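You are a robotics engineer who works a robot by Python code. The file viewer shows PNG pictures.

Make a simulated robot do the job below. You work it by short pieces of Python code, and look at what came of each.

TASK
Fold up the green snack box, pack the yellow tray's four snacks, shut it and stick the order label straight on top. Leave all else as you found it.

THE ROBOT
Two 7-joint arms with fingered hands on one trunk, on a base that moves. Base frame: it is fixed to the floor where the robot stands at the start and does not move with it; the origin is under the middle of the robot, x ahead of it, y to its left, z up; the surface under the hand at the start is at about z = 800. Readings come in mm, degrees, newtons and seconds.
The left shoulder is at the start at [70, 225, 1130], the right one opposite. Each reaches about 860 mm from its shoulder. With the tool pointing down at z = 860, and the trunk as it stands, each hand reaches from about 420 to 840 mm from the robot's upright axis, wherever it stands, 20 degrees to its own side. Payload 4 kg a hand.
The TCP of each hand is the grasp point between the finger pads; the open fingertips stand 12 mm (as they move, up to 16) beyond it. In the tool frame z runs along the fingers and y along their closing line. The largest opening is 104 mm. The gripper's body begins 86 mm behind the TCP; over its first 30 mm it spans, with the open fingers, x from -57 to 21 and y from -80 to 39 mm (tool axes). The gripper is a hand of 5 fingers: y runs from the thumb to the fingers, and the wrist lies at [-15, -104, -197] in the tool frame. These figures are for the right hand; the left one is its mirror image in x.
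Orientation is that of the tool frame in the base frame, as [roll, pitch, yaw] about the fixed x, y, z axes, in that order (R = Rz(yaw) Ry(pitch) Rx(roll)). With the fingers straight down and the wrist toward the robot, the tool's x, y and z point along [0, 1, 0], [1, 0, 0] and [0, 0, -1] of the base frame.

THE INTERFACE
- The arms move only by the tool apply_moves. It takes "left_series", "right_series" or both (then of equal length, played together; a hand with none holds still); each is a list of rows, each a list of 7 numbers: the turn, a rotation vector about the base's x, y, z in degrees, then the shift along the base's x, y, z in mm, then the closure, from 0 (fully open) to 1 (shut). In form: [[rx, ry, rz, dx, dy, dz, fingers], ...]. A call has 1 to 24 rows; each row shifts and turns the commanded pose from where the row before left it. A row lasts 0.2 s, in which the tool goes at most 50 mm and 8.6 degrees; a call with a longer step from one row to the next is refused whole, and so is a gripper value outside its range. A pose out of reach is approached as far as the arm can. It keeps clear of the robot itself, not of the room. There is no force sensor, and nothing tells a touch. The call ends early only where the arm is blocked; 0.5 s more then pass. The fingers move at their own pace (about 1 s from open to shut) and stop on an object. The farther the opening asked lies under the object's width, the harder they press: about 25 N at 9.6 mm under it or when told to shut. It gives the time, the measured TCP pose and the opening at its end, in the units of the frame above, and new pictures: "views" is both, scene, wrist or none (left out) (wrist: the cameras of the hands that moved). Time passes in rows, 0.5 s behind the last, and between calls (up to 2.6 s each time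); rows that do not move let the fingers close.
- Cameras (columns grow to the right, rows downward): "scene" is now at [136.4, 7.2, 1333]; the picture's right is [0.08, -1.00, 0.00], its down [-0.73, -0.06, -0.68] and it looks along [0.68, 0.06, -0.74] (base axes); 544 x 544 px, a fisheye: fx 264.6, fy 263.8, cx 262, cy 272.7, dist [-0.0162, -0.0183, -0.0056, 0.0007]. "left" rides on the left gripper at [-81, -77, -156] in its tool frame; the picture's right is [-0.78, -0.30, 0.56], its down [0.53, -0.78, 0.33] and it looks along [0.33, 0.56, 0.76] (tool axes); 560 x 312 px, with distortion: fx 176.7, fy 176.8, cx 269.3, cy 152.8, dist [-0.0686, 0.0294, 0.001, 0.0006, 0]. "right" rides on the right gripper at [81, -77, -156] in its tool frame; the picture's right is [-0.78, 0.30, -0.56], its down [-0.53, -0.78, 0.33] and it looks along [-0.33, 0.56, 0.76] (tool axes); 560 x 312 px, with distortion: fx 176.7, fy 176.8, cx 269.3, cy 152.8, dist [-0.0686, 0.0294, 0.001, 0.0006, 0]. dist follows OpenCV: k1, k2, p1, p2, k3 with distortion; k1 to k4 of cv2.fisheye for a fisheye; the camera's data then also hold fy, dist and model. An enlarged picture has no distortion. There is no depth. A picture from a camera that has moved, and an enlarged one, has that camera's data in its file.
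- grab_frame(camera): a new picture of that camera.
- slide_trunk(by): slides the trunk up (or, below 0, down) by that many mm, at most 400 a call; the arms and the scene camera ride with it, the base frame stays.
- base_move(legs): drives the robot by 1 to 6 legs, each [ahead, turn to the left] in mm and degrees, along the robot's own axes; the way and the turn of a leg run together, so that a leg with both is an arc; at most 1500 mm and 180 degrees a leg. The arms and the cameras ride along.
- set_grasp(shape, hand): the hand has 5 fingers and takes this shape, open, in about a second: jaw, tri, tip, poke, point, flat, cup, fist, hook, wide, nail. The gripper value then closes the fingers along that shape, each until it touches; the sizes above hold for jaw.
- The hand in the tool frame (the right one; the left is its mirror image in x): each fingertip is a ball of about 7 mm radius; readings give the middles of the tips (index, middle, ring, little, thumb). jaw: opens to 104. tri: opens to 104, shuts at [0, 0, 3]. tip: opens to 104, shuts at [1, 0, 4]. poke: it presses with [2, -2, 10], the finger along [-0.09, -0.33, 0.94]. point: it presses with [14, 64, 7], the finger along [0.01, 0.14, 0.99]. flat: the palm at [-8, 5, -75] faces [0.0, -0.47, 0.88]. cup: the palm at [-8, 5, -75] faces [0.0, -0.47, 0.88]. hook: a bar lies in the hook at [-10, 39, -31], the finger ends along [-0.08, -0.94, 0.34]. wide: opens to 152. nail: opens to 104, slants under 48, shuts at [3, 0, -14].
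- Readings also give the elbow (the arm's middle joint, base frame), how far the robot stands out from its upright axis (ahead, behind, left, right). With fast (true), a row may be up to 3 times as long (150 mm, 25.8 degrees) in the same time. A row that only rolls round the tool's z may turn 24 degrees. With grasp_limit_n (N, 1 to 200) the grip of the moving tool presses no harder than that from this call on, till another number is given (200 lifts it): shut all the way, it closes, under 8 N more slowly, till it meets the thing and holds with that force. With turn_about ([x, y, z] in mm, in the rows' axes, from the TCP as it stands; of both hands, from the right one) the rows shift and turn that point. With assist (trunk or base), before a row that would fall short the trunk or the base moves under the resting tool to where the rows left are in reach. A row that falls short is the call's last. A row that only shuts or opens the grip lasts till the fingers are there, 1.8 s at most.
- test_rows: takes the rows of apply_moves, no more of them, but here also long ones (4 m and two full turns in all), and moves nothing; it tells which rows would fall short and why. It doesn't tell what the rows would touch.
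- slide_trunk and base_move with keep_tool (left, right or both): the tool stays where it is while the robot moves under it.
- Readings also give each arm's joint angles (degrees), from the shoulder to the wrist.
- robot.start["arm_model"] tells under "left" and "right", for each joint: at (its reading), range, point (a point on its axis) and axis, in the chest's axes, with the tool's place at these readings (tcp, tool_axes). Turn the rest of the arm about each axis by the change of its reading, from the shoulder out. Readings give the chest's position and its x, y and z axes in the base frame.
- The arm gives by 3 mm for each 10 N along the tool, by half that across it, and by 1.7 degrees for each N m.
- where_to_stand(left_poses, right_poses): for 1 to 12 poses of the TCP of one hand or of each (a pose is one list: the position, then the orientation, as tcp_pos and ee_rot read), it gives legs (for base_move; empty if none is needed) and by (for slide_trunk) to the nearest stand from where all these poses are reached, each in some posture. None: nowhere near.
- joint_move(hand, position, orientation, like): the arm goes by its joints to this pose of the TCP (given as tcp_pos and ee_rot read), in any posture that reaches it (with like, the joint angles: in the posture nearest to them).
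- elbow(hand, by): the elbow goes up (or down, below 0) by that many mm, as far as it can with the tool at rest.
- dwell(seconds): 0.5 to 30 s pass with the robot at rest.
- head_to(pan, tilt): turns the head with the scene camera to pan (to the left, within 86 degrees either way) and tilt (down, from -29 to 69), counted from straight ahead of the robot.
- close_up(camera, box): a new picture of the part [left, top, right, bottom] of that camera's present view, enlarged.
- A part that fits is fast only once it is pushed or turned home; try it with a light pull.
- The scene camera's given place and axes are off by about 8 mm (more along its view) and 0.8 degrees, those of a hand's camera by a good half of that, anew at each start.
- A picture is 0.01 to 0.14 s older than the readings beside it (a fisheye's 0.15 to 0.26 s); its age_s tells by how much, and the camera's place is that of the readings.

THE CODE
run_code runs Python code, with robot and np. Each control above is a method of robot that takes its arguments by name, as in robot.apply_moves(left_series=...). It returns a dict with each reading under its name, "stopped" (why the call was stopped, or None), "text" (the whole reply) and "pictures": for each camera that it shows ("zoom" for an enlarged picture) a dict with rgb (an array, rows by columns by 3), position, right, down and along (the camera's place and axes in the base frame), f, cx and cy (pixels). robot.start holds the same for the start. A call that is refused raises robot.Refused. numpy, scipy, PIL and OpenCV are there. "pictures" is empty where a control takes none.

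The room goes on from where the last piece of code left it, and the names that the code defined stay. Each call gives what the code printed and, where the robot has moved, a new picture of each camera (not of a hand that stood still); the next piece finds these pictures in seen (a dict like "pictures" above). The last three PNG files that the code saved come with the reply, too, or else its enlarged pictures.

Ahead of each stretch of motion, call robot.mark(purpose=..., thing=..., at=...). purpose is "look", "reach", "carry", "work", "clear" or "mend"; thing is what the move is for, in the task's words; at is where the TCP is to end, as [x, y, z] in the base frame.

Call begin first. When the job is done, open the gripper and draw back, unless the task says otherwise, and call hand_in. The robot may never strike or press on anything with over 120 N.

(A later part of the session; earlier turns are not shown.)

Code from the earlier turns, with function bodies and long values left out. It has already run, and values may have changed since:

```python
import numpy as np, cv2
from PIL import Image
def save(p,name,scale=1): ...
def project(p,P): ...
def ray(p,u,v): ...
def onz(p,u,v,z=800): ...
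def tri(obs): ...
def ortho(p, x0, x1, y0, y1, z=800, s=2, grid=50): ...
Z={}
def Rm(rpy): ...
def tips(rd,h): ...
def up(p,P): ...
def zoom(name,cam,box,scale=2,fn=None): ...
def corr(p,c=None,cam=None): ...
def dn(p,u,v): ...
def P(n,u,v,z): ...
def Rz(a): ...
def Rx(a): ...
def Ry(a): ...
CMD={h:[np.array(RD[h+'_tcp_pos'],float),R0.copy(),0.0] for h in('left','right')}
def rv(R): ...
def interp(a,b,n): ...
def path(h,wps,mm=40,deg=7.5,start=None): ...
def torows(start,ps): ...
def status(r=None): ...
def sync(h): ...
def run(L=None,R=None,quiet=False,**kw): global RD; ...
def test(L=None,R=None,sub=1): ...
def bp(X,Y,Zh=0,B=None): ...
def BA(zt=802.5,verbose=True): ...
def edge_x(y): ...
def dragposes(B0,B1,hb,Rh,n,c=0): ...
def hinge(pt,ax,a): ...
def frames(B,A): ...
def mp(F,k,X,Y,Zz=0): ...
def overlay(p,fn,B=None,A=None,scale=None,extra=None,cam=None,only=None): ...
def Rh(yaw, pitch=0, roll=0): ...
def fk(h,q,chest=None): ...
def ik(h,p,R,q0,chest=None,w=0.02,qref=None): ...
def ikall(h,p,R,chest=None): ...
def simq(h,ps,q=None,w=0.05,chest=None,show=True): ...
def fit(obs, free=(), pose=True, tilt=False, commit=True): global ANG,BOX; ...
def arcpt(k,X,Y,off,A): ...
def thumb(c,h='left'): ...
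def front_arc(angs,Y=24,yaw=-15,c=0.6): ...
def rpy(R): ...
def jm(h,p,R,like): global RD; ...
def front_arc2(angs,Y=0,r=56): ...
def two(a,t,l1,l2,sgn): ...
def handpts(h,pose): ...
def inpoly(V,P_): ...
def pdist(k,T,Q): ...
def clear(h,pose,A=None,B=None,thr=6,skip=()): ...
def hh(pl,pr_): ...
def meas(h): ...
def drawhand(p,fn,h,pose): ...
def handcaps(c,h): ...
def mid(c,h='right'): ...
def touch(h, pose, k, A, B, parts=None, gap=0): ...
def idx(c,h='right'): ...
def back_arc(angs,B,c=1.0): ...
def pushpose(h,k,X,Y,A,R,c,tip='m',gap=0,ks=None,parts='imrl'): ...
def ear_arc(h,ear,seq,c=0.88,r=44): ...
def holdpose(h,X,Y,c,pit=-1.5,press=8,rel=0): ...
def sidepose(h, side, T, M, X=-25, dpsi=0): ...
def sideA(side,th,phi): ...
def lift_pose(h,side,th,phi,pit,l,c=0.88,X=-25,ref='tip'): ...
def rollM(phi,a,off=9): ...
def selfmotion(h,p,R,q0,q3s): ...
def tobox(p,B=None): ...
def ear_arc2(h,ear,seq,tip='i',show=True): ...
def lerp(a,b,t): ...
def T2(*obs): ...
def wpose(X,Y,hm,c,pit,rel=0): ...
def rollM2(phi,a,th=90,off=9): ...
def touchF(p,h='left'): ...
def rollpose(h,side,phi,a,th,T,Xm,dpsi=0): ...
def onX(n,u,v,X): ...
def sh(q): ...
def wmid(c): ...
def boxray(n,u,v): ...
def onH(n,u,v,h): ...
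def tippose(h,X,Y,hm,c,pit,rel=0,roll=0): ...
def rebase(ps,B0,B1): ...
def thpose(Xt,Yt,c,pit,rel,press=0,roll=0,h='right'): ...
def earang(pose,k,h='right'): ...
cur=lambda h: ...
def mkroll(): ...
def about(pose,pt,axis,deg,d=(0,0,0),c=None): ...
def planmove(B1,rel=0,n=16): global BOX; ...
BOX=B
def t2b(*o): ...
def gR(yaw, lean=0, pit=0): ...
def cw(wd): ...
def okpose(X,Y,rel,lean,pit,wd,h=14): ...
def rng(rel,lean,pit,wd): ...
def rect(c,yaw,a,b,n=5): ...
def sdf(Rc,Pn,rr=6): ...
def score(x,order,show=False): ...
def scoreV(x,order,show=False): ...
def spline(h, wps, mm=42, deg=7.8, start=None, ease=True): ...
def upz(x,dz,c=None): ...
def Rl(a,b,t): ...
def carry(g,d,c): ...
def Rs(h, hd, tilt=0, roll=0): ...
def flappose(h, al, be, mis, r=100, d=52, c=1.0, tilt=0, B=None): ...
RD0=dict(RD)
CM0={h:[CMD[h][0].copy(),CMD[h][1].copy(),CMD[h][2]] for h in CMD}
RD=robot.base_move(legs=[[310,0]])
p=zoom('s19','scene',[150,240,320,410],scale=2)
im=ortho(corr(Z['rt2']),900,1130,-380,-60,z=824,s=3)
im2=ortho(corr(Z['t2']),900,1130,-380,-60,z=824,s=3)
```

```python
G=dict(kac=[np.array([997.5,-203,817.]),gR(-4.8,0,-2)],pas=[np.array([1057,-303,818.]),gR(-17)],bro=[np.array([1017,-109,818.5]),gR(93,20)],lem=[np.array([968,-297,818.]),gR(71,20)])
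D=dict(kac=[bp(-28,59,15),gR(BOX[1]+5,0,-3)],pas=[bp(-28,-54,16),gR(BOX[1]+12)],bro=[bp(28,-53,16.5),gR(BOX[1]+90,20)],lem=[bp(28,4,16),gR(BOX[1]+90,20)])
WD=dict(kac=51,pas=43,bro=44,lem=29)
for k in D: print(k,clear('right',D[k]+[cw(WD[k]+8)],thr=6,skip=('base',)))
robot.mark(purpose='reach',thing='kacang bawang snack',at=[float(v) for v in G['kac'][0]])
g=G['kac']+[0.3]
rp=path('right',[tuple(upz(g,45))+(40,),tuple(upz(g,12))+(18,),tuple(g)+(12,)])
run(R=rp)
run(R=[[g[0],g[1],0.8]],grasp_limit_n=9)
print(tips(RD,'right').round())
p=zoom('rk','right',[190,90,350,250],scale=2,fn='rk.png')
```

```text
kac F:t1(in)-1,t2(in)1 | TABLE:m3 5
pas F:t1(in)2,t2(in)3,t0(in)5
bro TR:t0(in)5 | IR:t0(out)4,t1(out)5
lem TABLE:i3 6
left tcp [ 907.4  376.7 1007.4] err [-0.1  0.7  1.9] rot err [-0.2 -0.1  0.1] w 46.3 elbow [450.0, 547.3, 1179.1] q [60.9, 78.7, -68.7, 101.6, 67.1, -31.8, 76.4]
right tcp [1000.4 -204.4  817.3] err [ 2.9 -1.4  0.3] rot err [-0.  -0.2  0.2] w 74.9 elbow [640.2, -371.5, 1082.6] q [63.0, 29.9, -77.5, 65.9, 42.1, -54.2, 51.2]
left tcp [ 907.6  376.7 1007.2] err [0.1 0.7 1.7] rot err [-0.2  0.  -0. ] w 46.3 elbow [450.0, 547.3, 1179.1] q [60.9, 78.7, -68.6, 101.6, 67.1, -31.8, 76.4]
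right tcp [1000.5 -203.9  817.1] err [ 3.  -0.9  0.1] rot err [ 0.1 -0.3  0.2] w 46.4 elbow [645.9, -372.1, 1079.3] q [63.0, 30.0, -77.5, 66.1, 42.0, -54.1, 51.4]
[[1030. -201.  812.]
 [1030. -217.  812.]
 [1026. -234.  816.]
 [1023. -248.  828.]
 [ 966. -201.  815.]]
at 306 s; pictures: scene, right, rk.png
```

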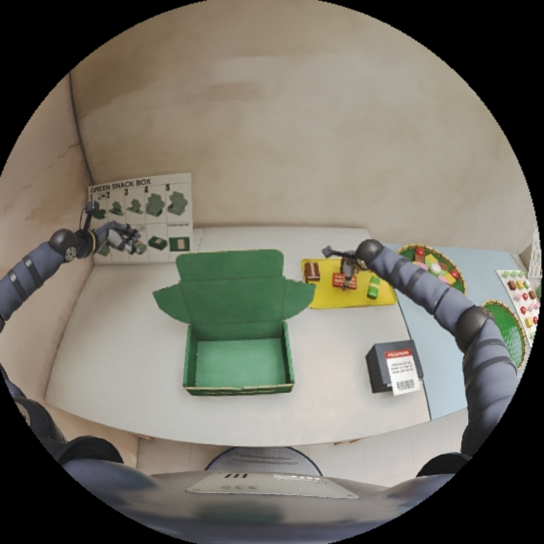

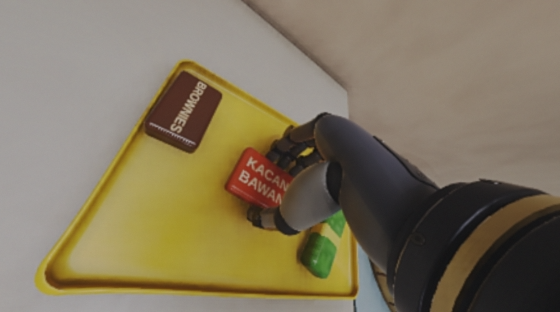

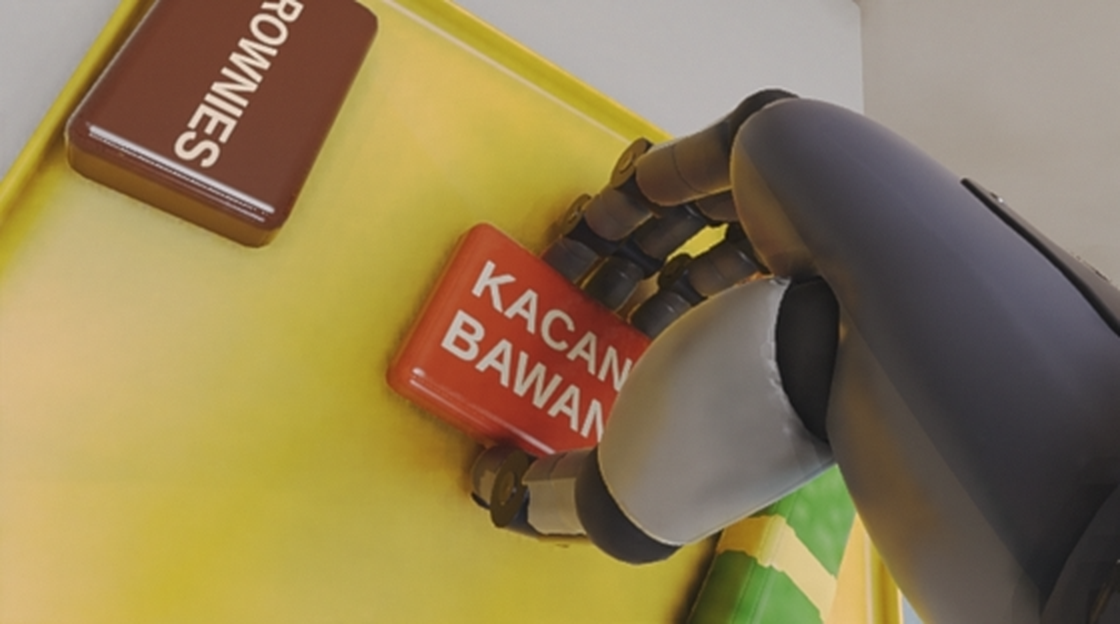

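```python
def carrypath(g,d,c,start):
    v1=[np.array([850,min(-200,g[0][1]*0.5-100),920.]),Rl(g[1],d[1],0.35),c];v2=[np.array([700,-90,926.]),Rl(g[1],d[1],0.75),c]
    ga=[np.r_[g[0][:2]-[22,0],885],Rl(g[1],d[1],0.05),c];da=[np.r_[d[0][:2],905],d[1],c]
    pre=[da[0]+(v2[0]-da[0])*[0.3,0.3,0]+[0,0,17],Rl(g[1],d[1],0.95),c]
    a=spline('right',[ga,v1,v2,pre,da,upz([d[0],d[1],c],30)],start=start,mm=42)
    return a+path('right',[tuple(upz([d[0],d[1],c],10))+(20,),(d[0],d[1],c,10)],start=a[-1])
def chk(ps,thr=8):
    for i,x in enumerate(ps):
        s=clear('right',x,thr=thr,skip=('base',))
        if s: print(i,tobox(x[0]).round(),s)
D['kac']=[bp(-24,60,15),gR(BOX[1]+4,0,-2)]
g=G['kac']+[0.8]
lift=path('right',[tuple(upz(g,10))+(10,),tuple(upz(g,32))+(22,)])
cp=carrypath(G['kac'],D['kac'],0.8,lift[-1])
chk([[x[0],x[1],0.5] for x in cp],thr=5);print(len(cp))
robot.mark(purpose='carry',thing='kacang bawang snack',at=[float(v) for v in D['kac'][0]])
run(R=lift,quiet=True);print(RD['right_grip_width'])
if RD['right_grip_width']>42:
    run(R=cp)
    print(tobox(tips(RD,'right')).round())
    p=zoom('rk','right',[150,60,350,260],scale=2);overlay(p,'rk.png')
```

```text
18
45.2
left tcp [ 908.3  375.4 1006.9] err [ 0.8 -0.6  1.4] rot err [-0.2  0.  -0. ] w 46.3 elbow [452.2, 545.5, 1179.5] q [61.1, 78.8, -68.6, 101.7, 67.3, -32.0, 76.3]
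right tcp [668.9 143.2 817.4] err [ 3.5 -1.4 -0.6] rot err [-0.   0.1  0.4] w 45.0 elbow [637.2, -198.7, 1008.4] q [52.5, -1.2, -95.5, 102.5, 17.5, -94.2, 89.0]
[[  8.  66.   9.]
 [  9.  49.  10.]
 [ 10.  33.  12.]
 [  8.  19.  26.]
 [-54.  55.  13.]]
at 311 s; pictures: scene, right, rk.png
```

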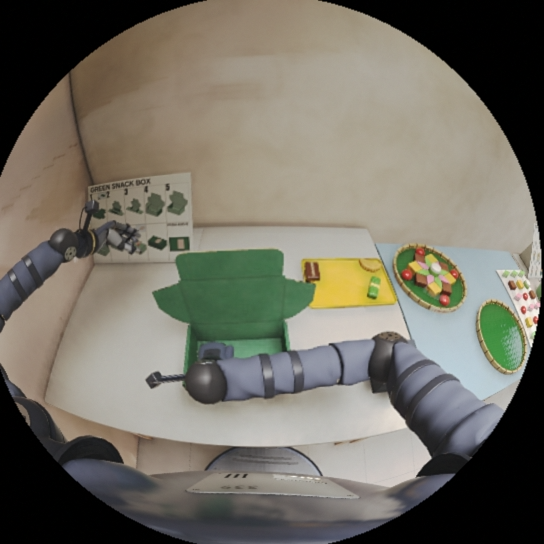

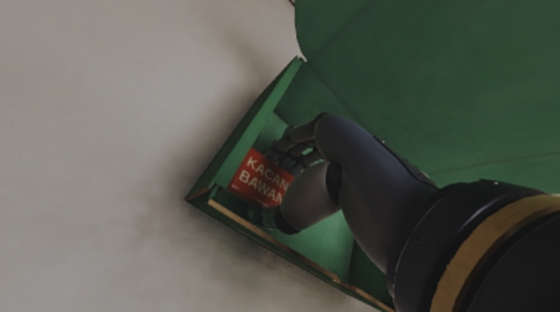

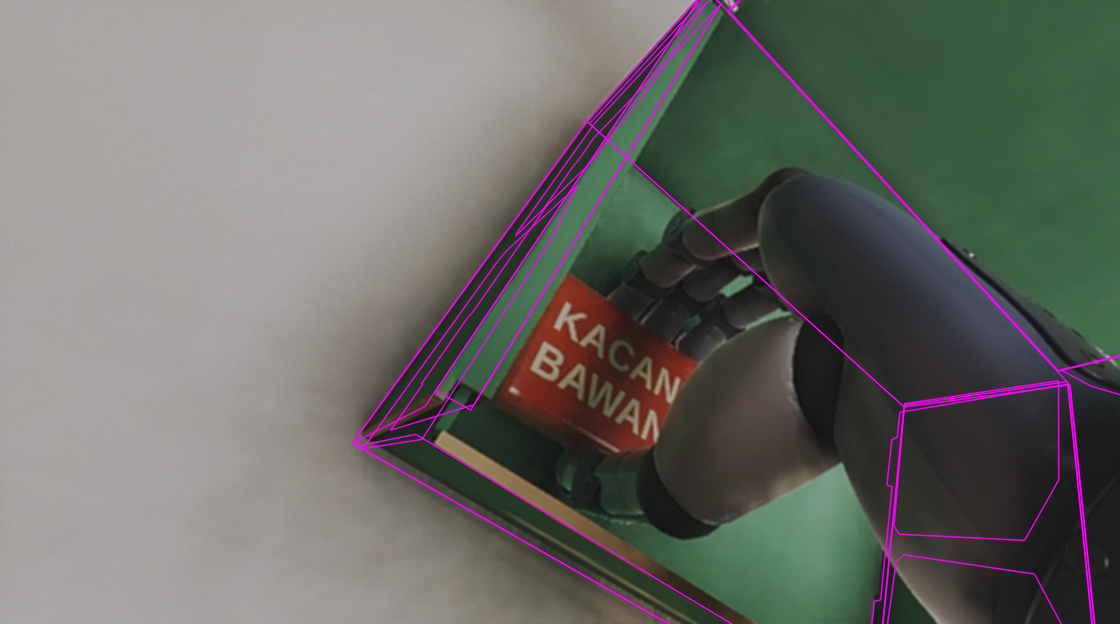

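```python
def backpath(d,g,c0_,c1):
    st=[d[0],d[1],c0_]
    a=[st]+path('right',[tuple(upz(st,25))+(25,)],start=st)
    v2=[np.array([700,-90,915.]),Rl(g[1],d[1],0.75),c1];v1=[np.array([850,min(-200,g[0][1]*0.5-100),915.]),Rl(g[1],d[1],0.35),c1]
    da=[np.r_[d[0][:2],892],d[1],c0_];pre=[da[0]+(v2[0]-da[0])*[0.3,0.3,0]+[0,0,18],Rl(g[1],d[1],0.95),c1]
    return a+spline('right',[da,pre,v2,v1,[g[0]+[-22,0,32],Rl(g[1],d[1],0.03),c1],[g[0],g[1],c1]],start=a[-1],mm=44)
npas=np.array([np.cos(np.radians(-17)),np.sin(np.radians(-17)),0])
G['pas']=[np.array([1054.3,-300.5,818.]),gR(-17)]
hov=[G['pas'][0]+5*npas+[0,0,34],G['pas'][1]]
bk=backpath(D['kac'],hov,0.43,0.47);chk(bk[1:],thr=4);print(len(bk))
robot.mark(purpose='reach',thing='pastel snack',at=[float(v) for v in G['pas'][0]])
run(R=bk)
p=zoom('rp','right',[200,110,340,250],scale=2,fn='rp.png')
p=zoom('sp','scene',[340,235,410,305],scale=2,fn='sp.png')
im=ortho(corr(Z['rp']),990,1130,-380,-240,z=822,s=5);Image.fromarray(im).save('o1.png')
print(tips(RD,'right').round(1))
```

```text
0 [-24.  60.  40.] F:t1(in)4
20
left tcp [ 908.6  375.4 1006.8] err [ 1.1 -0.6  1.3] rot err [-0.2  0.  -0. ] w 46.3 elbow [452.2, 545.5, 1179.5] q [61.1, 78.8, -68.6, 101.7, 67.3, -32.1, 76.3]
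right tcp [1057.6 -301.6  850.3] err [-1.5  0.4 -1.7] rot err [-0.1  0.   0.5] w 54.6 elbow [655.8, -361.9, 1096.3] q [66.9, 28.0, -71.1, 47.8, 44.6, -52.9, 44.6]
[[1092.6 -306.   846.3]
 [1087.2 -321.7  846.2]
 [1083.5 -338.9  849.5]
 [1081.1 -351.8  862.8]
 [1024.2 -291.6  847.6]]
at 316 s; pictures: scene, right, rp.png, sp.png, o1.png
```

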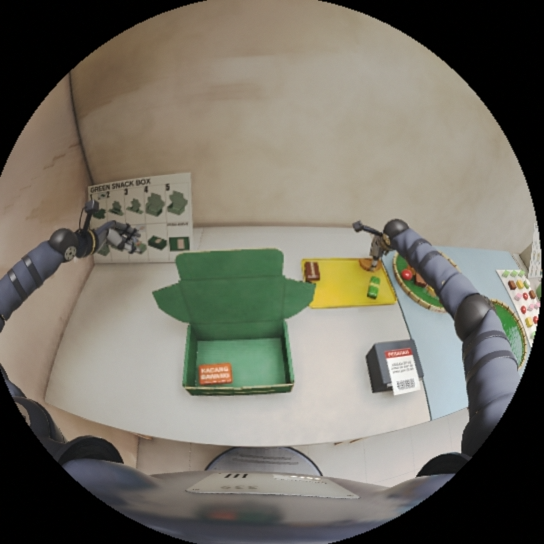

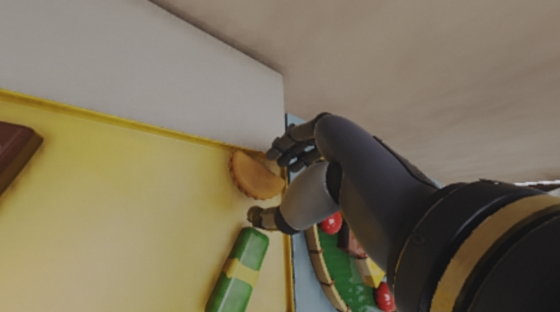

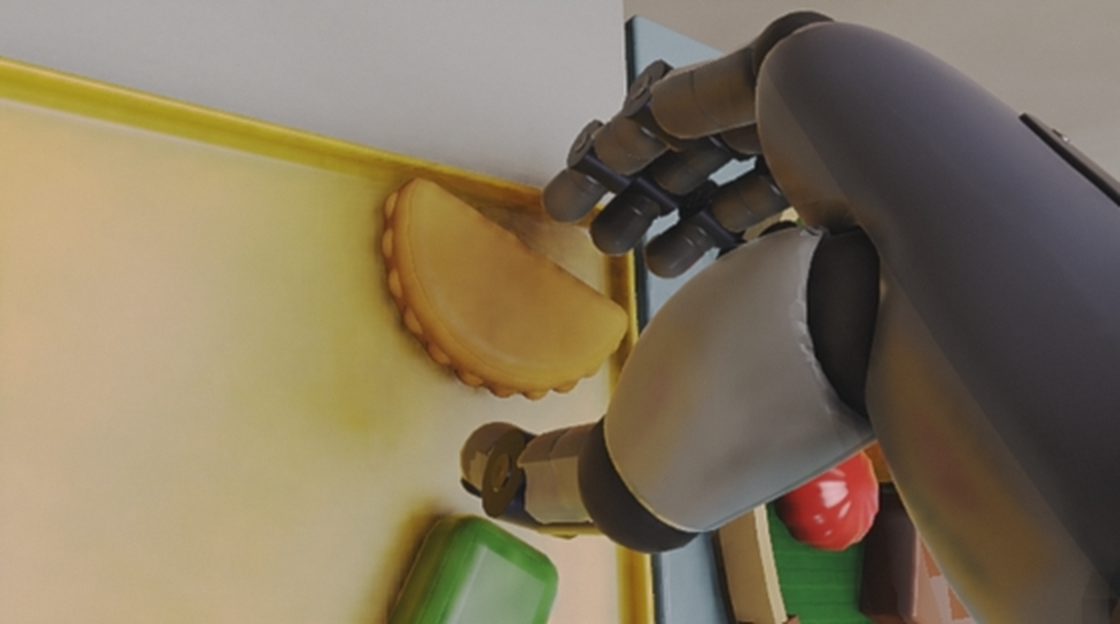

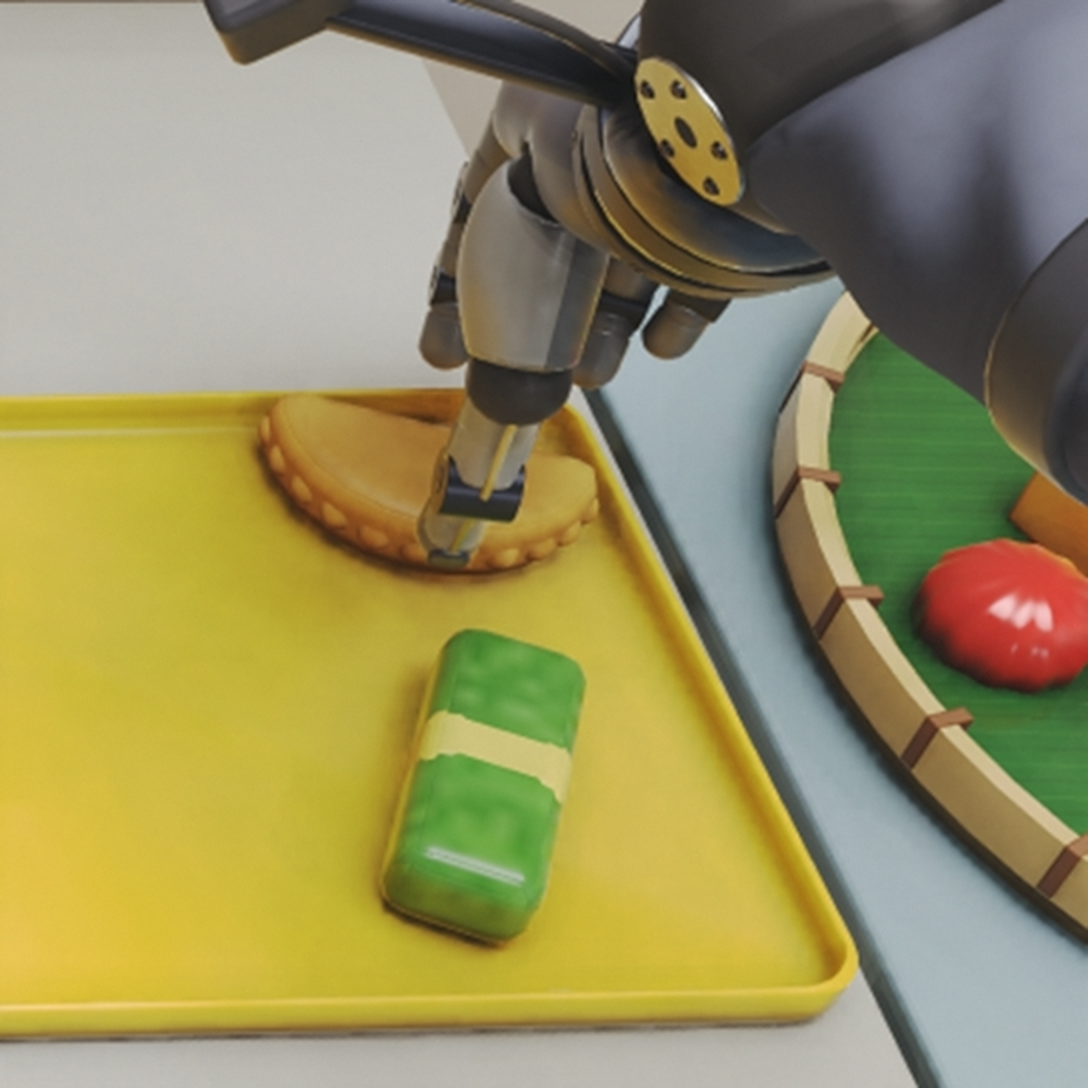

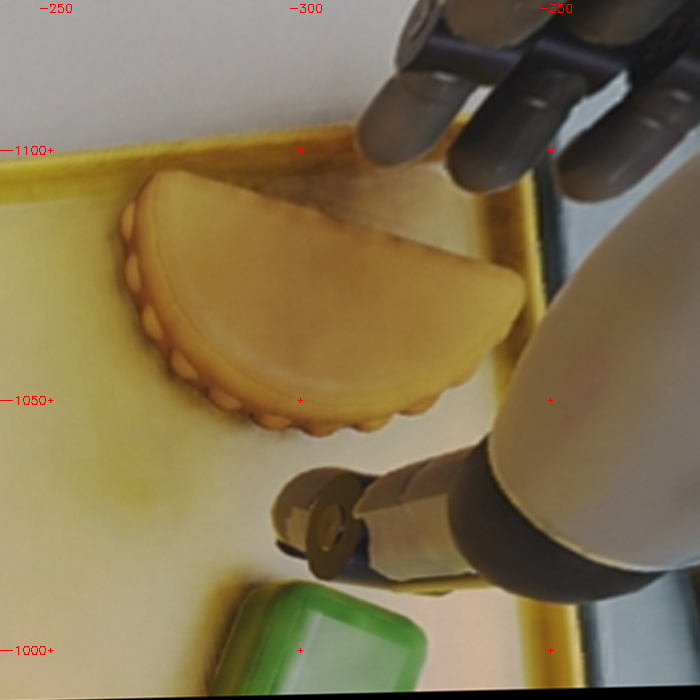

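```python
c0=CMD['right'];R_=c0[1]
a1=[c0[0]+5.0*npas+[0,0,-22],R_,0.5]
a2=[c0[0]+3.0*npas+[0,0,-28],R_,0.5]
a3=[c0[0]+0.0*npas+[0,0,-34],R_,0.5]
rp=path('right',[tuple(a1)+(12,),tuple(a2)+(7,),tuple(a3)+(7,)])
run(R=rp);print(tips(RD,'right').round(1))
run(R=[[a3[0],R_,0.85]],grasp_limit_n=9);print(tips(RD,'right').round(1))
p=zoom('rp','right',[200,110,340,250],scale=2,fn='rp.png')
```

```text
left tcp [ 908.5  375.3 1007. ] err [ 1.  -0.7  1.5] rot err [-0.2  0.  -0. ] w 46.3 elbow [452.2, 545.5, 1179.5] q [61.1, 78.8, -68.6, 101.7, 67.3, -32.1, 76.3]
right tcp [1061.  -302.4  817.2] err [ 1.9 -0.4 -0.8] rot err [-0.1  0.   0.5] w 52.7 elbow [655.8, -346.0, 1086.9] q [64.8, 24.7, -70.8, 40.9, 44.1, -48.0, 42.9]
[[1094.5 -305.8  813.1]
 [1089.1 -322.   812.9]
 [1086.5 -339.2  816.5]
 [1083.1 -354.1  829.5]
 [1027.6 -292.4  814.5]]
left tcp [ 908.4  375.4 1006.9] err [ 0.9 -0.6  1.4] rot err [-0.2  0.  -0. ] w 46.3 elbow [456.3, 542.1, 1177.7] q [61.1, 78.8, -68.6, 101.7, 67.3, -32.1, 76.3]
right tcp [1060.9 -302.3  817.4] err [ 1.8 -0.3 -0.6] rot err [-0.1  0.   0.5] w 35.5 elbow [659.8, -344.7, 1084.7] q [64.8, 24.7, -70.8, 41.0, 44.1, -48.0, 42.9]
[[1086.5 -304.3  813.1]
 [1082.1 -319.8  813.8]
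 [1075.7 -336.3  816.1]
 [1069.  -348.5  829.4]
 [1035.6 -294.3  814.8]]
at 319 s; pictures: scene, right, rp.png
```

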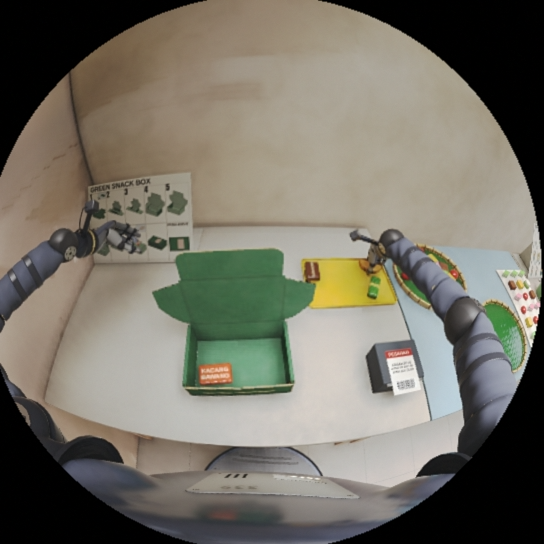

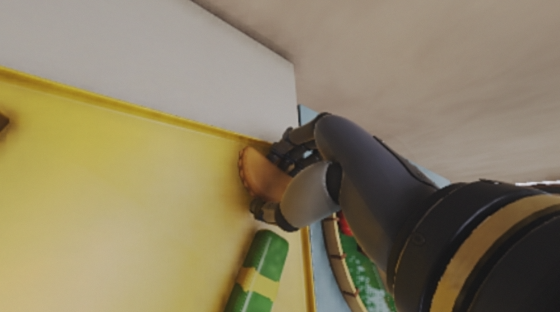

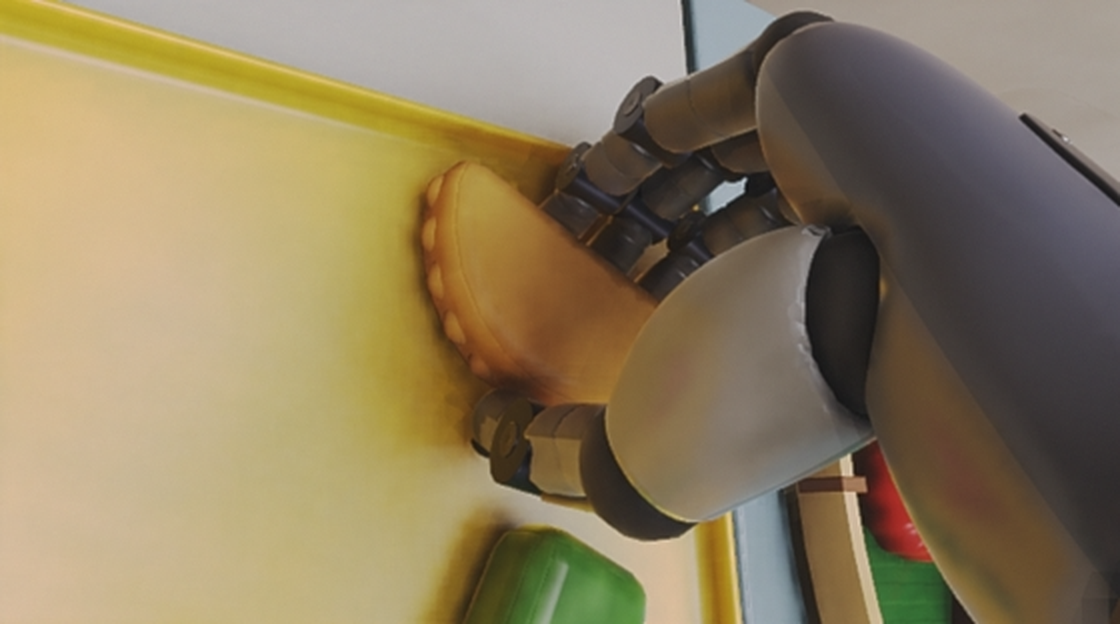

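```python
p=zoom('s20','scene',[175,300,305,420],scale=2);overlay(p,'s20.png')
im=ortho(corr(Z['s20']),590,800,-50,230,z=815,s=3.5);Image.fromarray(im).save('o1.png')
```

```text
at 319 s; pictures: s20.png, o1.png
```

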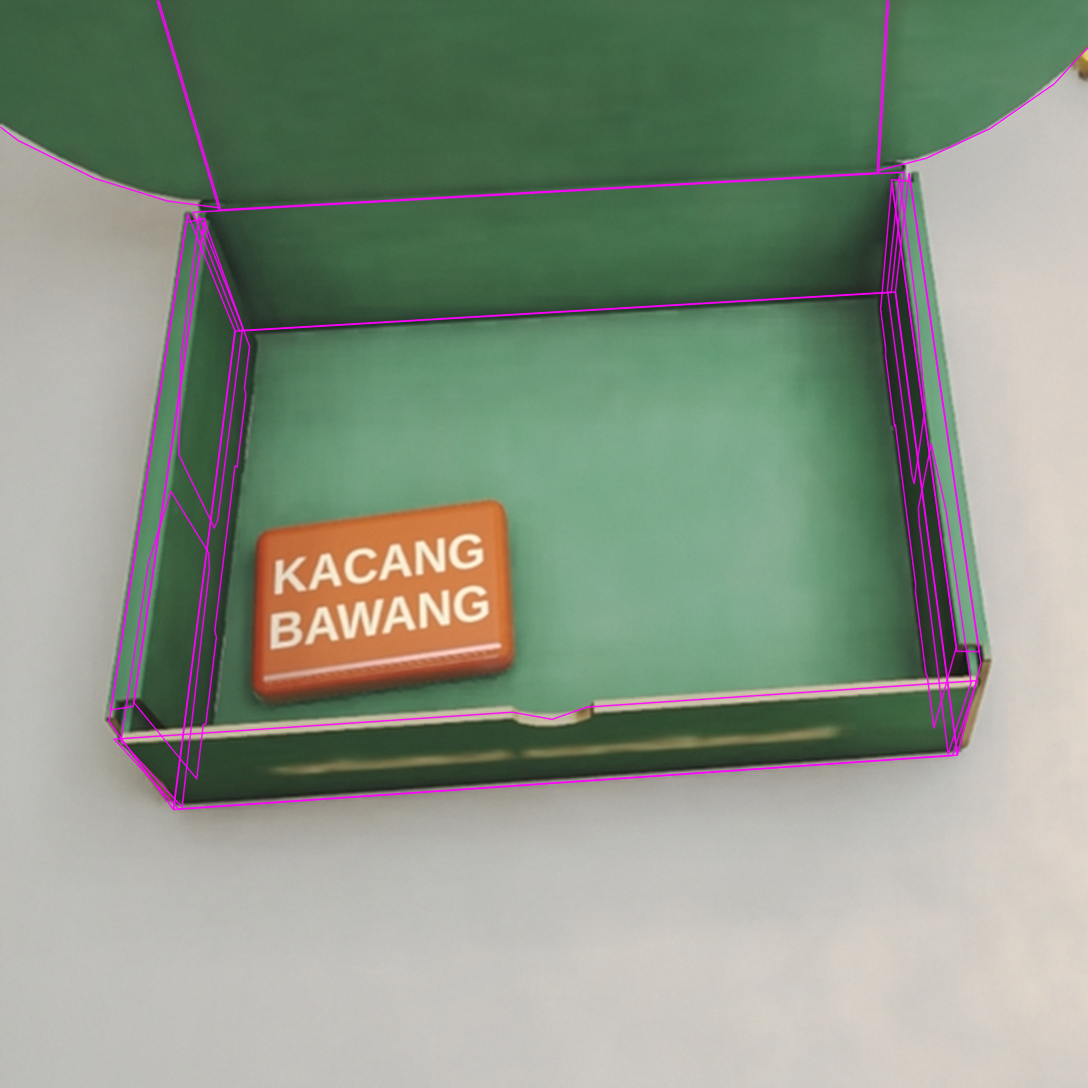

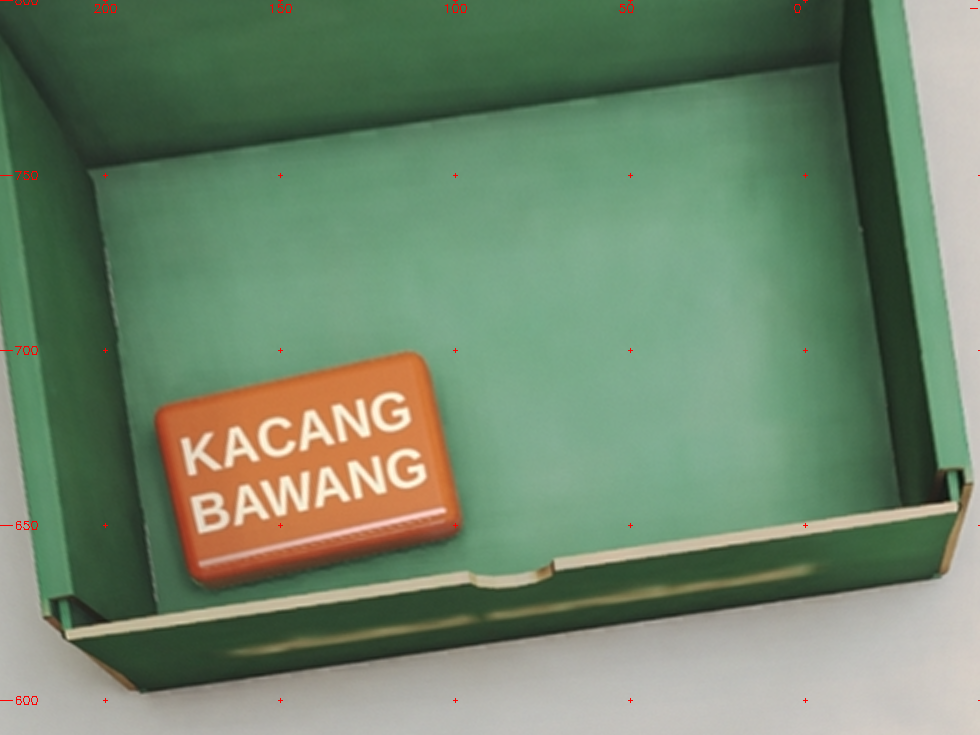

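```python
BOX=[bp(1,-1.5,0),BOX[1]]
ERR=np.array([3,-1.2,0])
D['pas']=[bp(-28,-54,15.5)-ERR,gR(BOX[1]+12)]
g=CMD['right']
lift=path('right',[(g[0]+[-2,1,10],g[1],g[2],11),(g[0]+[-6,2,32],g[1],g[2],23)])
cp=carrypath(g,D['pas'],g[2],lift[-1])
chk([[x[0]+ERR,x[1],0.6] for x in cp],thr=5);print(len(cp))
robot.mark(purpose='carry',thing='pastel snack',at=[float(v) for v in D['pas'][0]])
run(R=lift,quiet=True);print(RD['right_grip_width'])
if RD['right_grip_width']>31:
    run(R=cp)
    print(tobox(tips(RD,'right')).round())
    p=zoom('rk','right',[150,60,350,260],scale=2);overlay(p,'rk.png')
```

```text
16 [-28. -54.  26.] F:t1(in)5
17 [-28. -54.  16.] F:t1(in)4
18
35.6
left tcp [ 908.5  375.4 1007. ] err [ 1.  -0.6  1.5] rot err [-0.2  0.  -0. ] w 46.3 elbow [454.5, 545.7, 1173.6] q [61.2, 78.8, -68.5, 101.7, 67.5, -32.2, 76.2]
right tcp [676.6  28.7 817.1] err [ 0.6 -2.4 -1.4] rot err [0.1 0.3 0.4] w 34.9 elbow [619.6, -329.5, 1010.5] q [50.9, 22.1, -93.9, 121.2, 13.4, -85.6, 79.2]
[[ -7. -44.  10.]
 [ -5. -60.  10.]
 [ -2. -77.  14.]
 [ -1. -91.  26.]
 [-57. -60.  11.]]
at 324 s; pictures: scene, right, rk.png
```

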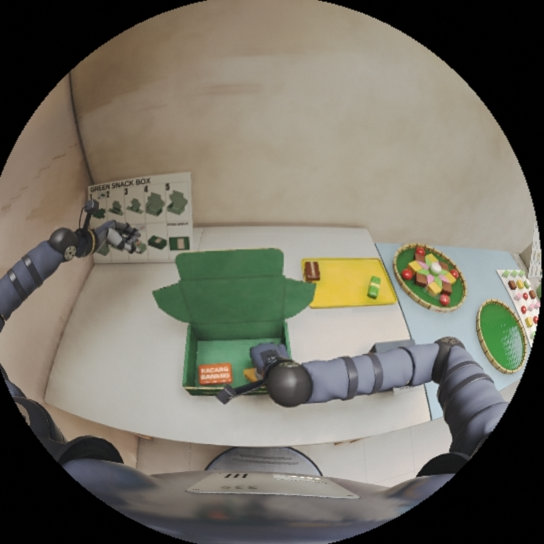

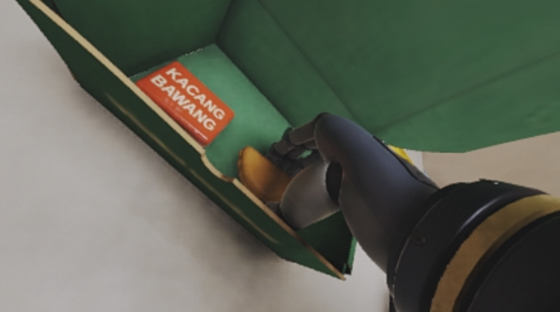

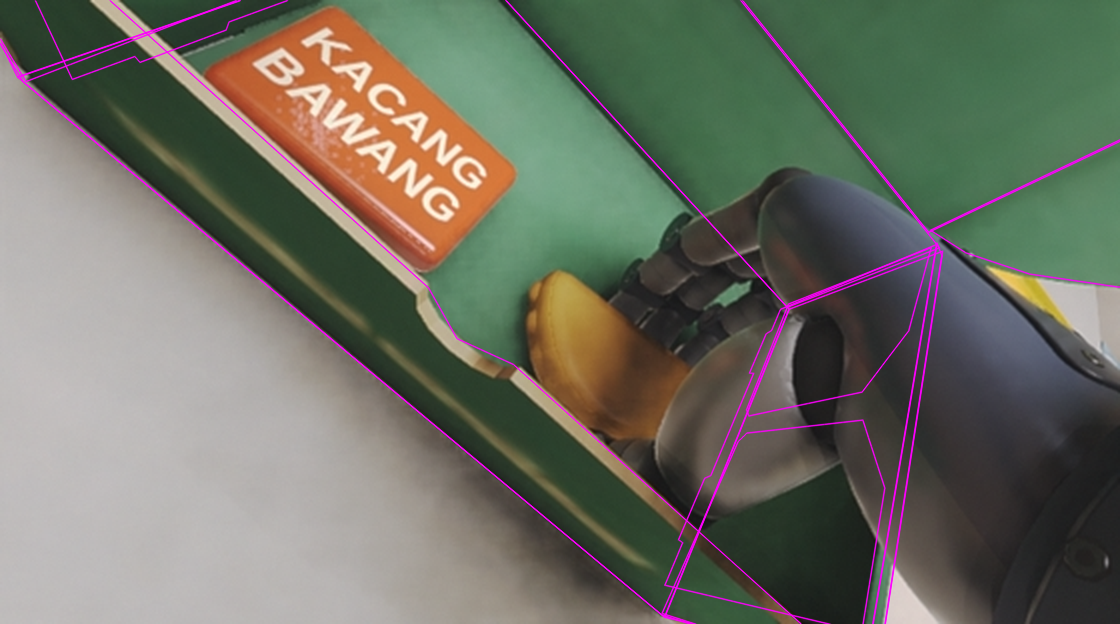

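```python
G['bro']=[np.array([1016.5,-119.5,818.]),gR(93,20)]
hov=[np.array([1016,-106,848.]),G['bro'][1]]
def backpath2(d,g,c0_,c1,v1p,v2p=(700,-105,915.),f=(0.35,0.75)):
    st=[d[0],d[1],c0_]
    a=[st]+path('right',[tuple(upz(st,25))+(25,)],start=st)
    v2=[np.array(v2p,float),Rl(g[1],d[1],f[1]),c1];v1=[np.array(v1p,float),Rl(g[1],d[1],f[0]),c1]
    da=[np.r_[d[0][:2],895],d[1],c0_]
    return a+spline('right',[da,v2,v1,[g[0]+[-22,-12,30],Rl(g[1],d[1],0.04),c1],[g[0],g[1],c1]],start=a[-1],mm=44,deg=8.3)
bk=backpath2(CMD['right'],hov,0.56,0.44,(860,-205,915),f=(0.38,0.8));chk(bk[1:],thr=10);print(len(bk))
q=simq('right',bk,show=False);print(q[-1].round(),fk('right',q[-1])[2][3].round())
robot.mark(purpose='reach',thing='brownies snack',at=[float(v) for v in G['bro'][0]])
run(R=bk)
p=zoom('rp','right',[200,110,340,250],scale=2,fn='rp.png')
im=ortho(corr(Z['rp']),960,1100,-170,-30,z=823,s=5);Image.fromarray(im).save('o1.png')
print(tips(RD,'right').round(1))
```

```text
0 [-31. -52.  40.] F:t1(in)2,t2(in)4
16
[ 69.  18. -75.  40. 107. -55. -93.] [ 678. -306. 1100.]
left tcp [ 908.3  375.  1007.2] err [ 0.8 -1.   1.7] rot err [-0.2  0.  -0. ] w 46.3 elbow [451.7, 545.8, 1176.8] q [61.0, 78.7, -68.6, 101.7, 67.2, -31.9, 76.4]
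right tcp [1018.1 -107.3  846.8] err [ 2.1 -1.3 -1.2] rot err [-0.3  0.1  0.4] w 57.5 elbow [680.9, -304.2, 1102.8] q [69.9, 17.1, -77.6, 38.0, 110.1, -54.9, -94.9]
[[1011.3  -71.9  841.2]
 [1027.9  -71.2  845.6]
 [1042.8  -69.4  855.3]
 [1050.5  -66.4  872.5]
 [1021.8 -144.2  843.5]]
at 328 s; pictures: scene, right, rp.png, o1.png
```

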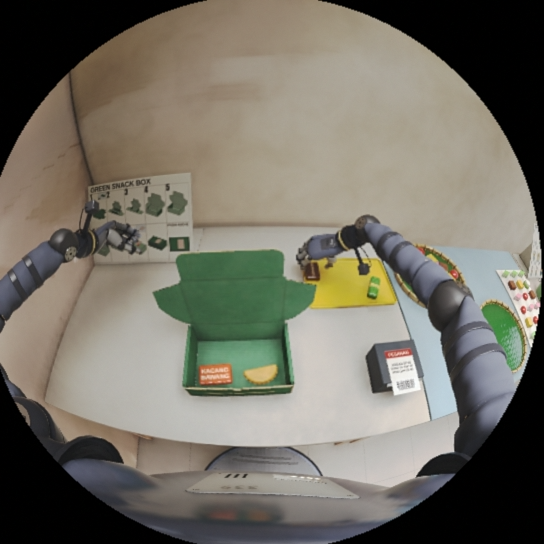

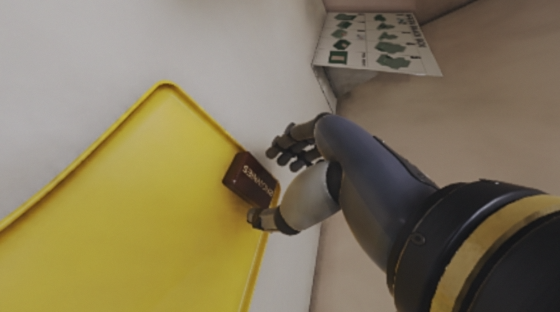

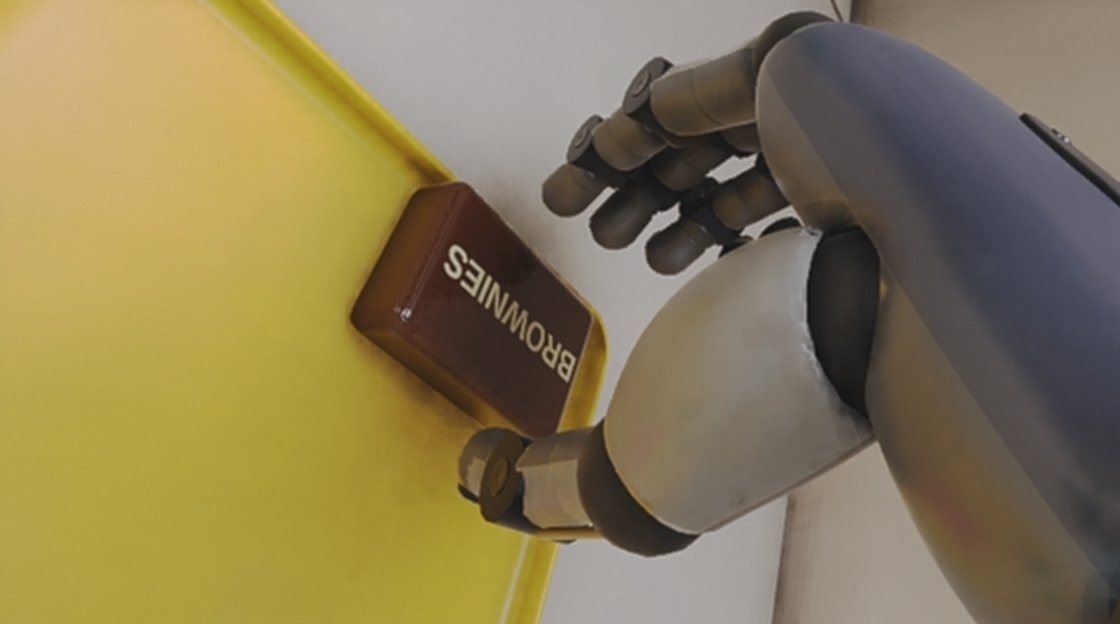

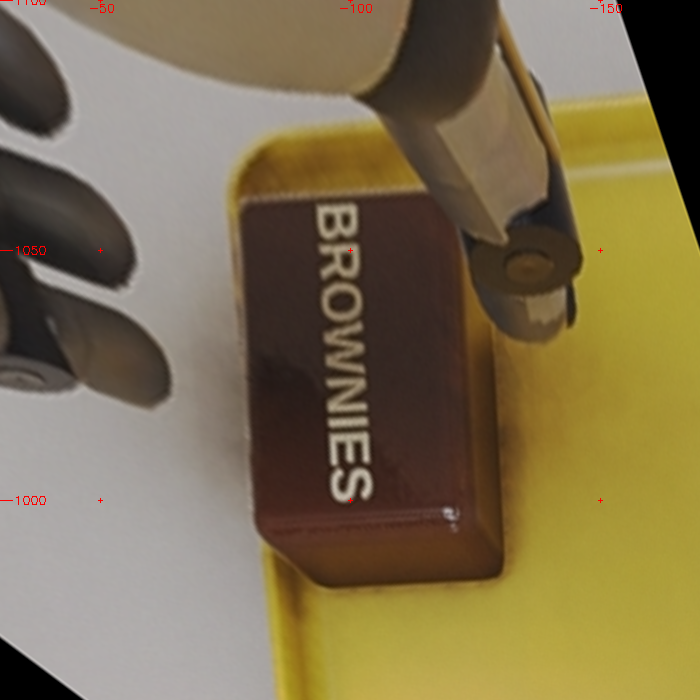

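```python
c0=CMD['right'];R_=c0[1]
ws=[(-71.5,832),(-72,825),(-79,824.2),(-84,821),(-86.5,816.5),(-87.5,812.7)]
rp=[[c0[0]+[-1,y+71.9,z-841.2],R_,0.44] for y,z in ws]
run(R=rp);print(tips(RD,'right').round(1))
run(R=[[rp[-1][0],R_,0.85]],grasp_limit_n=9);print(tips(RD,'right').round(1))
p=zoom('rp','right',[200,110,340,250],scale=2,fn='rp.png')
im=ortho(corr(Z['rp']),960,1100,-190,-50,z=824,s=5);Image.fromarray(im).save('o1.png')
p=zoom('s21','scene',[175,300,305,420],scale=2)
im=ortho(corr(Z['s21']),590,800,-50,230,z=818,s=3.5);Image.fromarray(im).save('o2.png')
```

```text
left tcp [ 908.3  375.4 1007. ] err [ 0.8 -0.6  1.5] rot err [-0.2  0.  -0. ] w 46.3 elbow [451.7, 545.8, 1176.8] q [61.0, 78.8, -68.6, 101.7, 67.2, -31.9, 76.4]
right tcp [1018.  -123.1  818.4] err [ 3.  -1.5 -1.1] rot err [-0.3  0.1  0.3] w 58.0 elbow [677.8, -296.5, 1089.1] q [67.3, 16.1, -75.4, 33.1, 110.6, -55.1, -100.5]
[[1011.3  -87.7  812.8]
 [1027.9  -87.   817.2]
 [1042.8  -85.3  826.9]
 [1050.5  -82.2  844.1]
 [1021.6 -160.   815.1]]
left tcp [ 908.4  375.3 1006.9] err [ 0.9 -0.7  1.4] rot err [-0.2  0.  -0. ] w 46.3 elbow [451.7, 545.8, 1176.8] q [61.0, 78.8, -68.6, 101.7, 67.2, -31.9, 76.4]
right tcp [1018.  -123.4  818.1] err [ 3.  -1.8 -1.4] rot err [-0.4 -0.   0.4] w 40.3 elbow [677.8, -296.5, 1089.1] q [67.3, 16.1, -75.5, 33.1, 110.6, -55.1, -100.5]
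[[1012.1  -96.8  812.3]
 [1028.7  -95.4  818.5]
 [1043.4  -96.8  826.8]
 [1053.   -97.9  843.6]
 [1020.  -151.6  815. ]]
at 331 s; pictures: scene, right, rp.png, o1.png, o2.png
```

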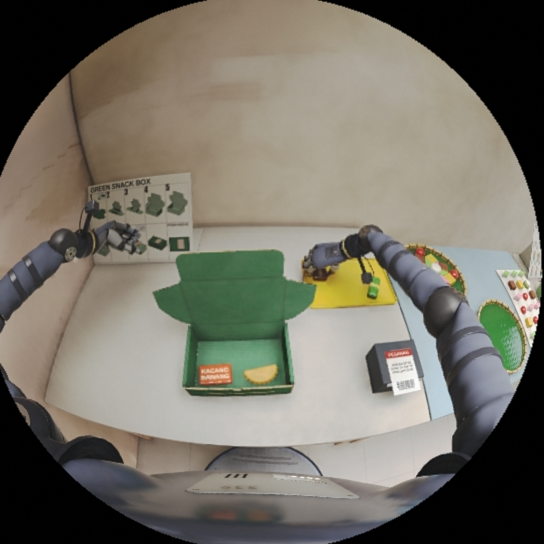

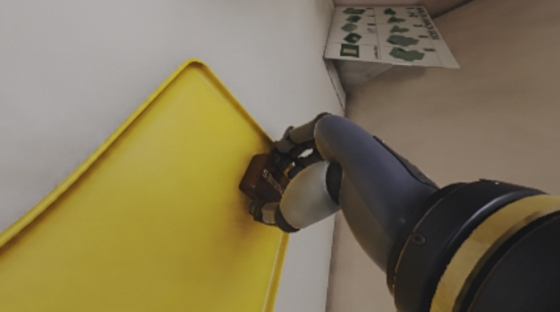

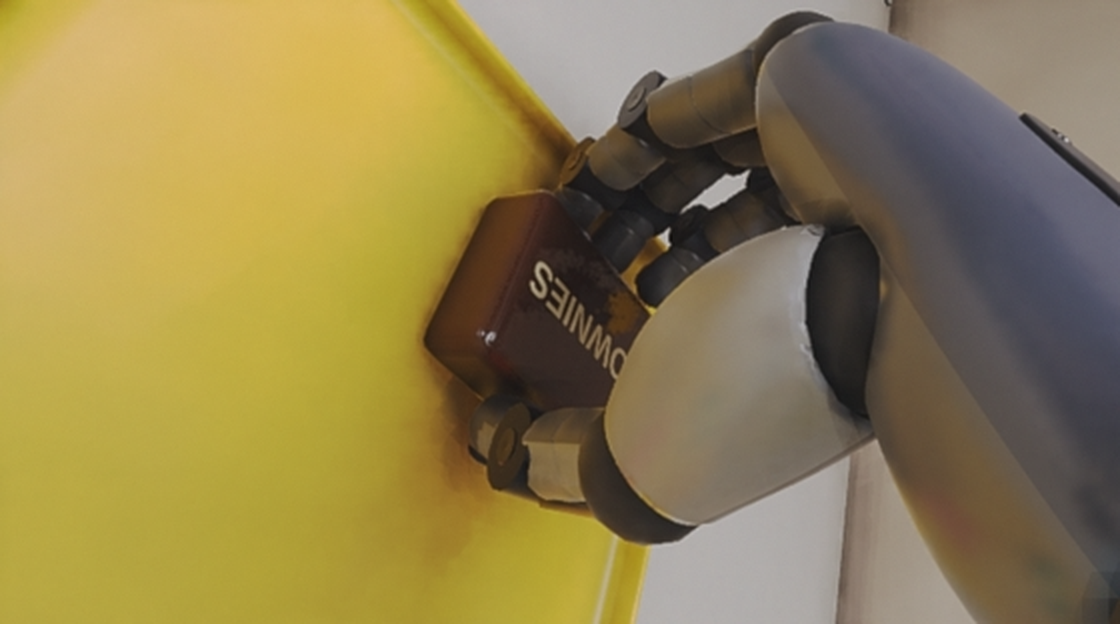

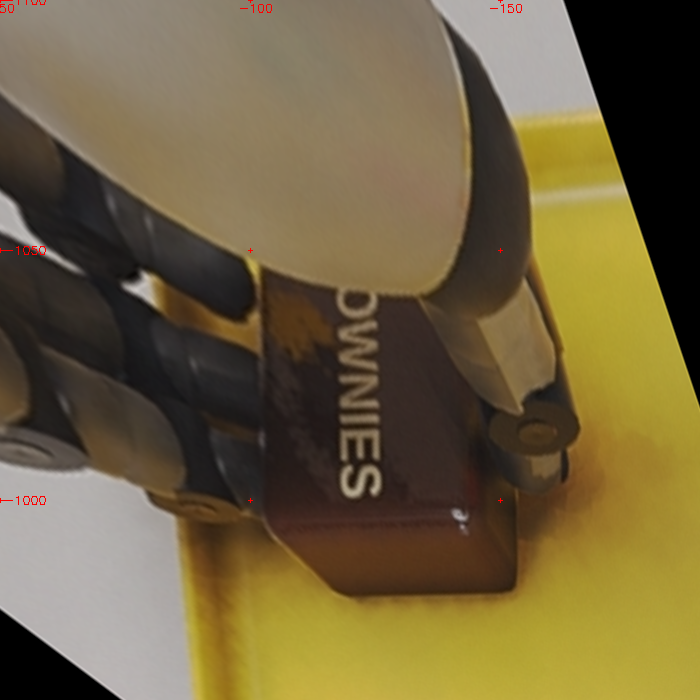

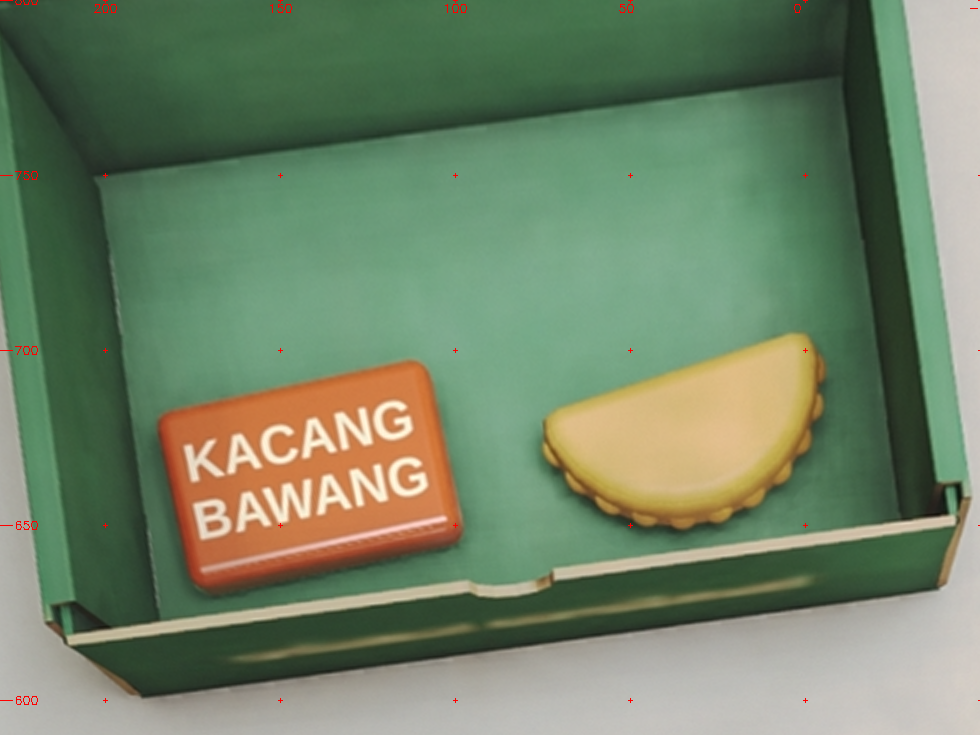

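```python
def carry2(g,d,c,start,v1p,v2p=(705,-110,925.),f=(0.35,0.75)):
    v1=[np.array(v1p,float),Rl(g[1],d[1],f[0]),c];v2=[np.array(v2p,float),Rl(g[1],d[1],f[1]),c]
    ga=[g[0]+[-40,-22 if g[0][1]>-200 else 12,68],Rl(g[1],d[1],0.08),c];da=[np.r_[d[0][:2],902],d[1],c]
    pre=[da[0]+(v2[0]-da[0])*[0.3,0.3,0]+[0,0,20],Rl(g[1],d[1],0.95),c]
    a=spline('right',[ga,v1,v2,pre,da,upz([d[0],d[1],c],32)],start=start,mm=42)
    return a+path('right',[tuple(upz([d[0],d[1],c],10))+(22,),(d[0],d[1],c,10)],start=a[-1])
ERR=np.array([1.5,-1.5,-1])
D['bro']=[bp(26,-52,15.5)-ERR,gR(BOX[1]+91,20)]
g=CMD['right']
lift=path('right',[(g[0]+[-1,-1,10],g[1],g[2],11),(g[0]+[-6,-4,32],g[1],g[2],23)])
cp=carry2(g,D['bro'],g[2],lift[-1],(850,-205,920))
chk([[x[0]+ERR,x[1],0.57] for x in cp],thr=8);print(len(cp))
robot.mark(purpose='carry',thing='brownies snack',at=[float(v) for v in D['bro'][0]])
run(R=lift,quiet=True);print(RD['right_grip_width'])
if RD['right_grip_width']>36:
    run(R=cp)
    print(tobox(tips(RD,'right')).round())
    p=zoom('rk','right',[150,60,350,260],scale=2);overlay(p,'rk.png')
```

```text
15 [ 26. -52.  26.] IR:t1(out)7
16 [ 26. -52.  16.] TR:t0(in)6 | IR:t0(out)5,t1(out)7 | TABLE:i3 5
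17
39.1
left tcp [ 908.   375.3 1007. ] err [ 0.5 -0.7  1.5] rot err [-0.2  0.  -0. ] w 46.3 elbow [453.0, 544.4, 1174.8] q [61.2, 78.8, -68.5, 101.7, 67.4, -32.2, 76.2]
right tcp [732.9  39.6 818. ] err [ 2.3 -1.5 -1.5] rot err [0.2 0.1 0.2] w 37.5 elbow [635.1, -375.3, 1061.9] q [60.7, 30.0, -93.3, 108.5, 53.5, -40.6, -21.3]
[[ 22. -26.  10.]
 [ 38. -25.  15.]
 [ 52. -27.  25.]
 [ 63. -29.  41.]
 [ 28. -81.  13.]]
at 335 s; pictures: scene, right, rk.png
```

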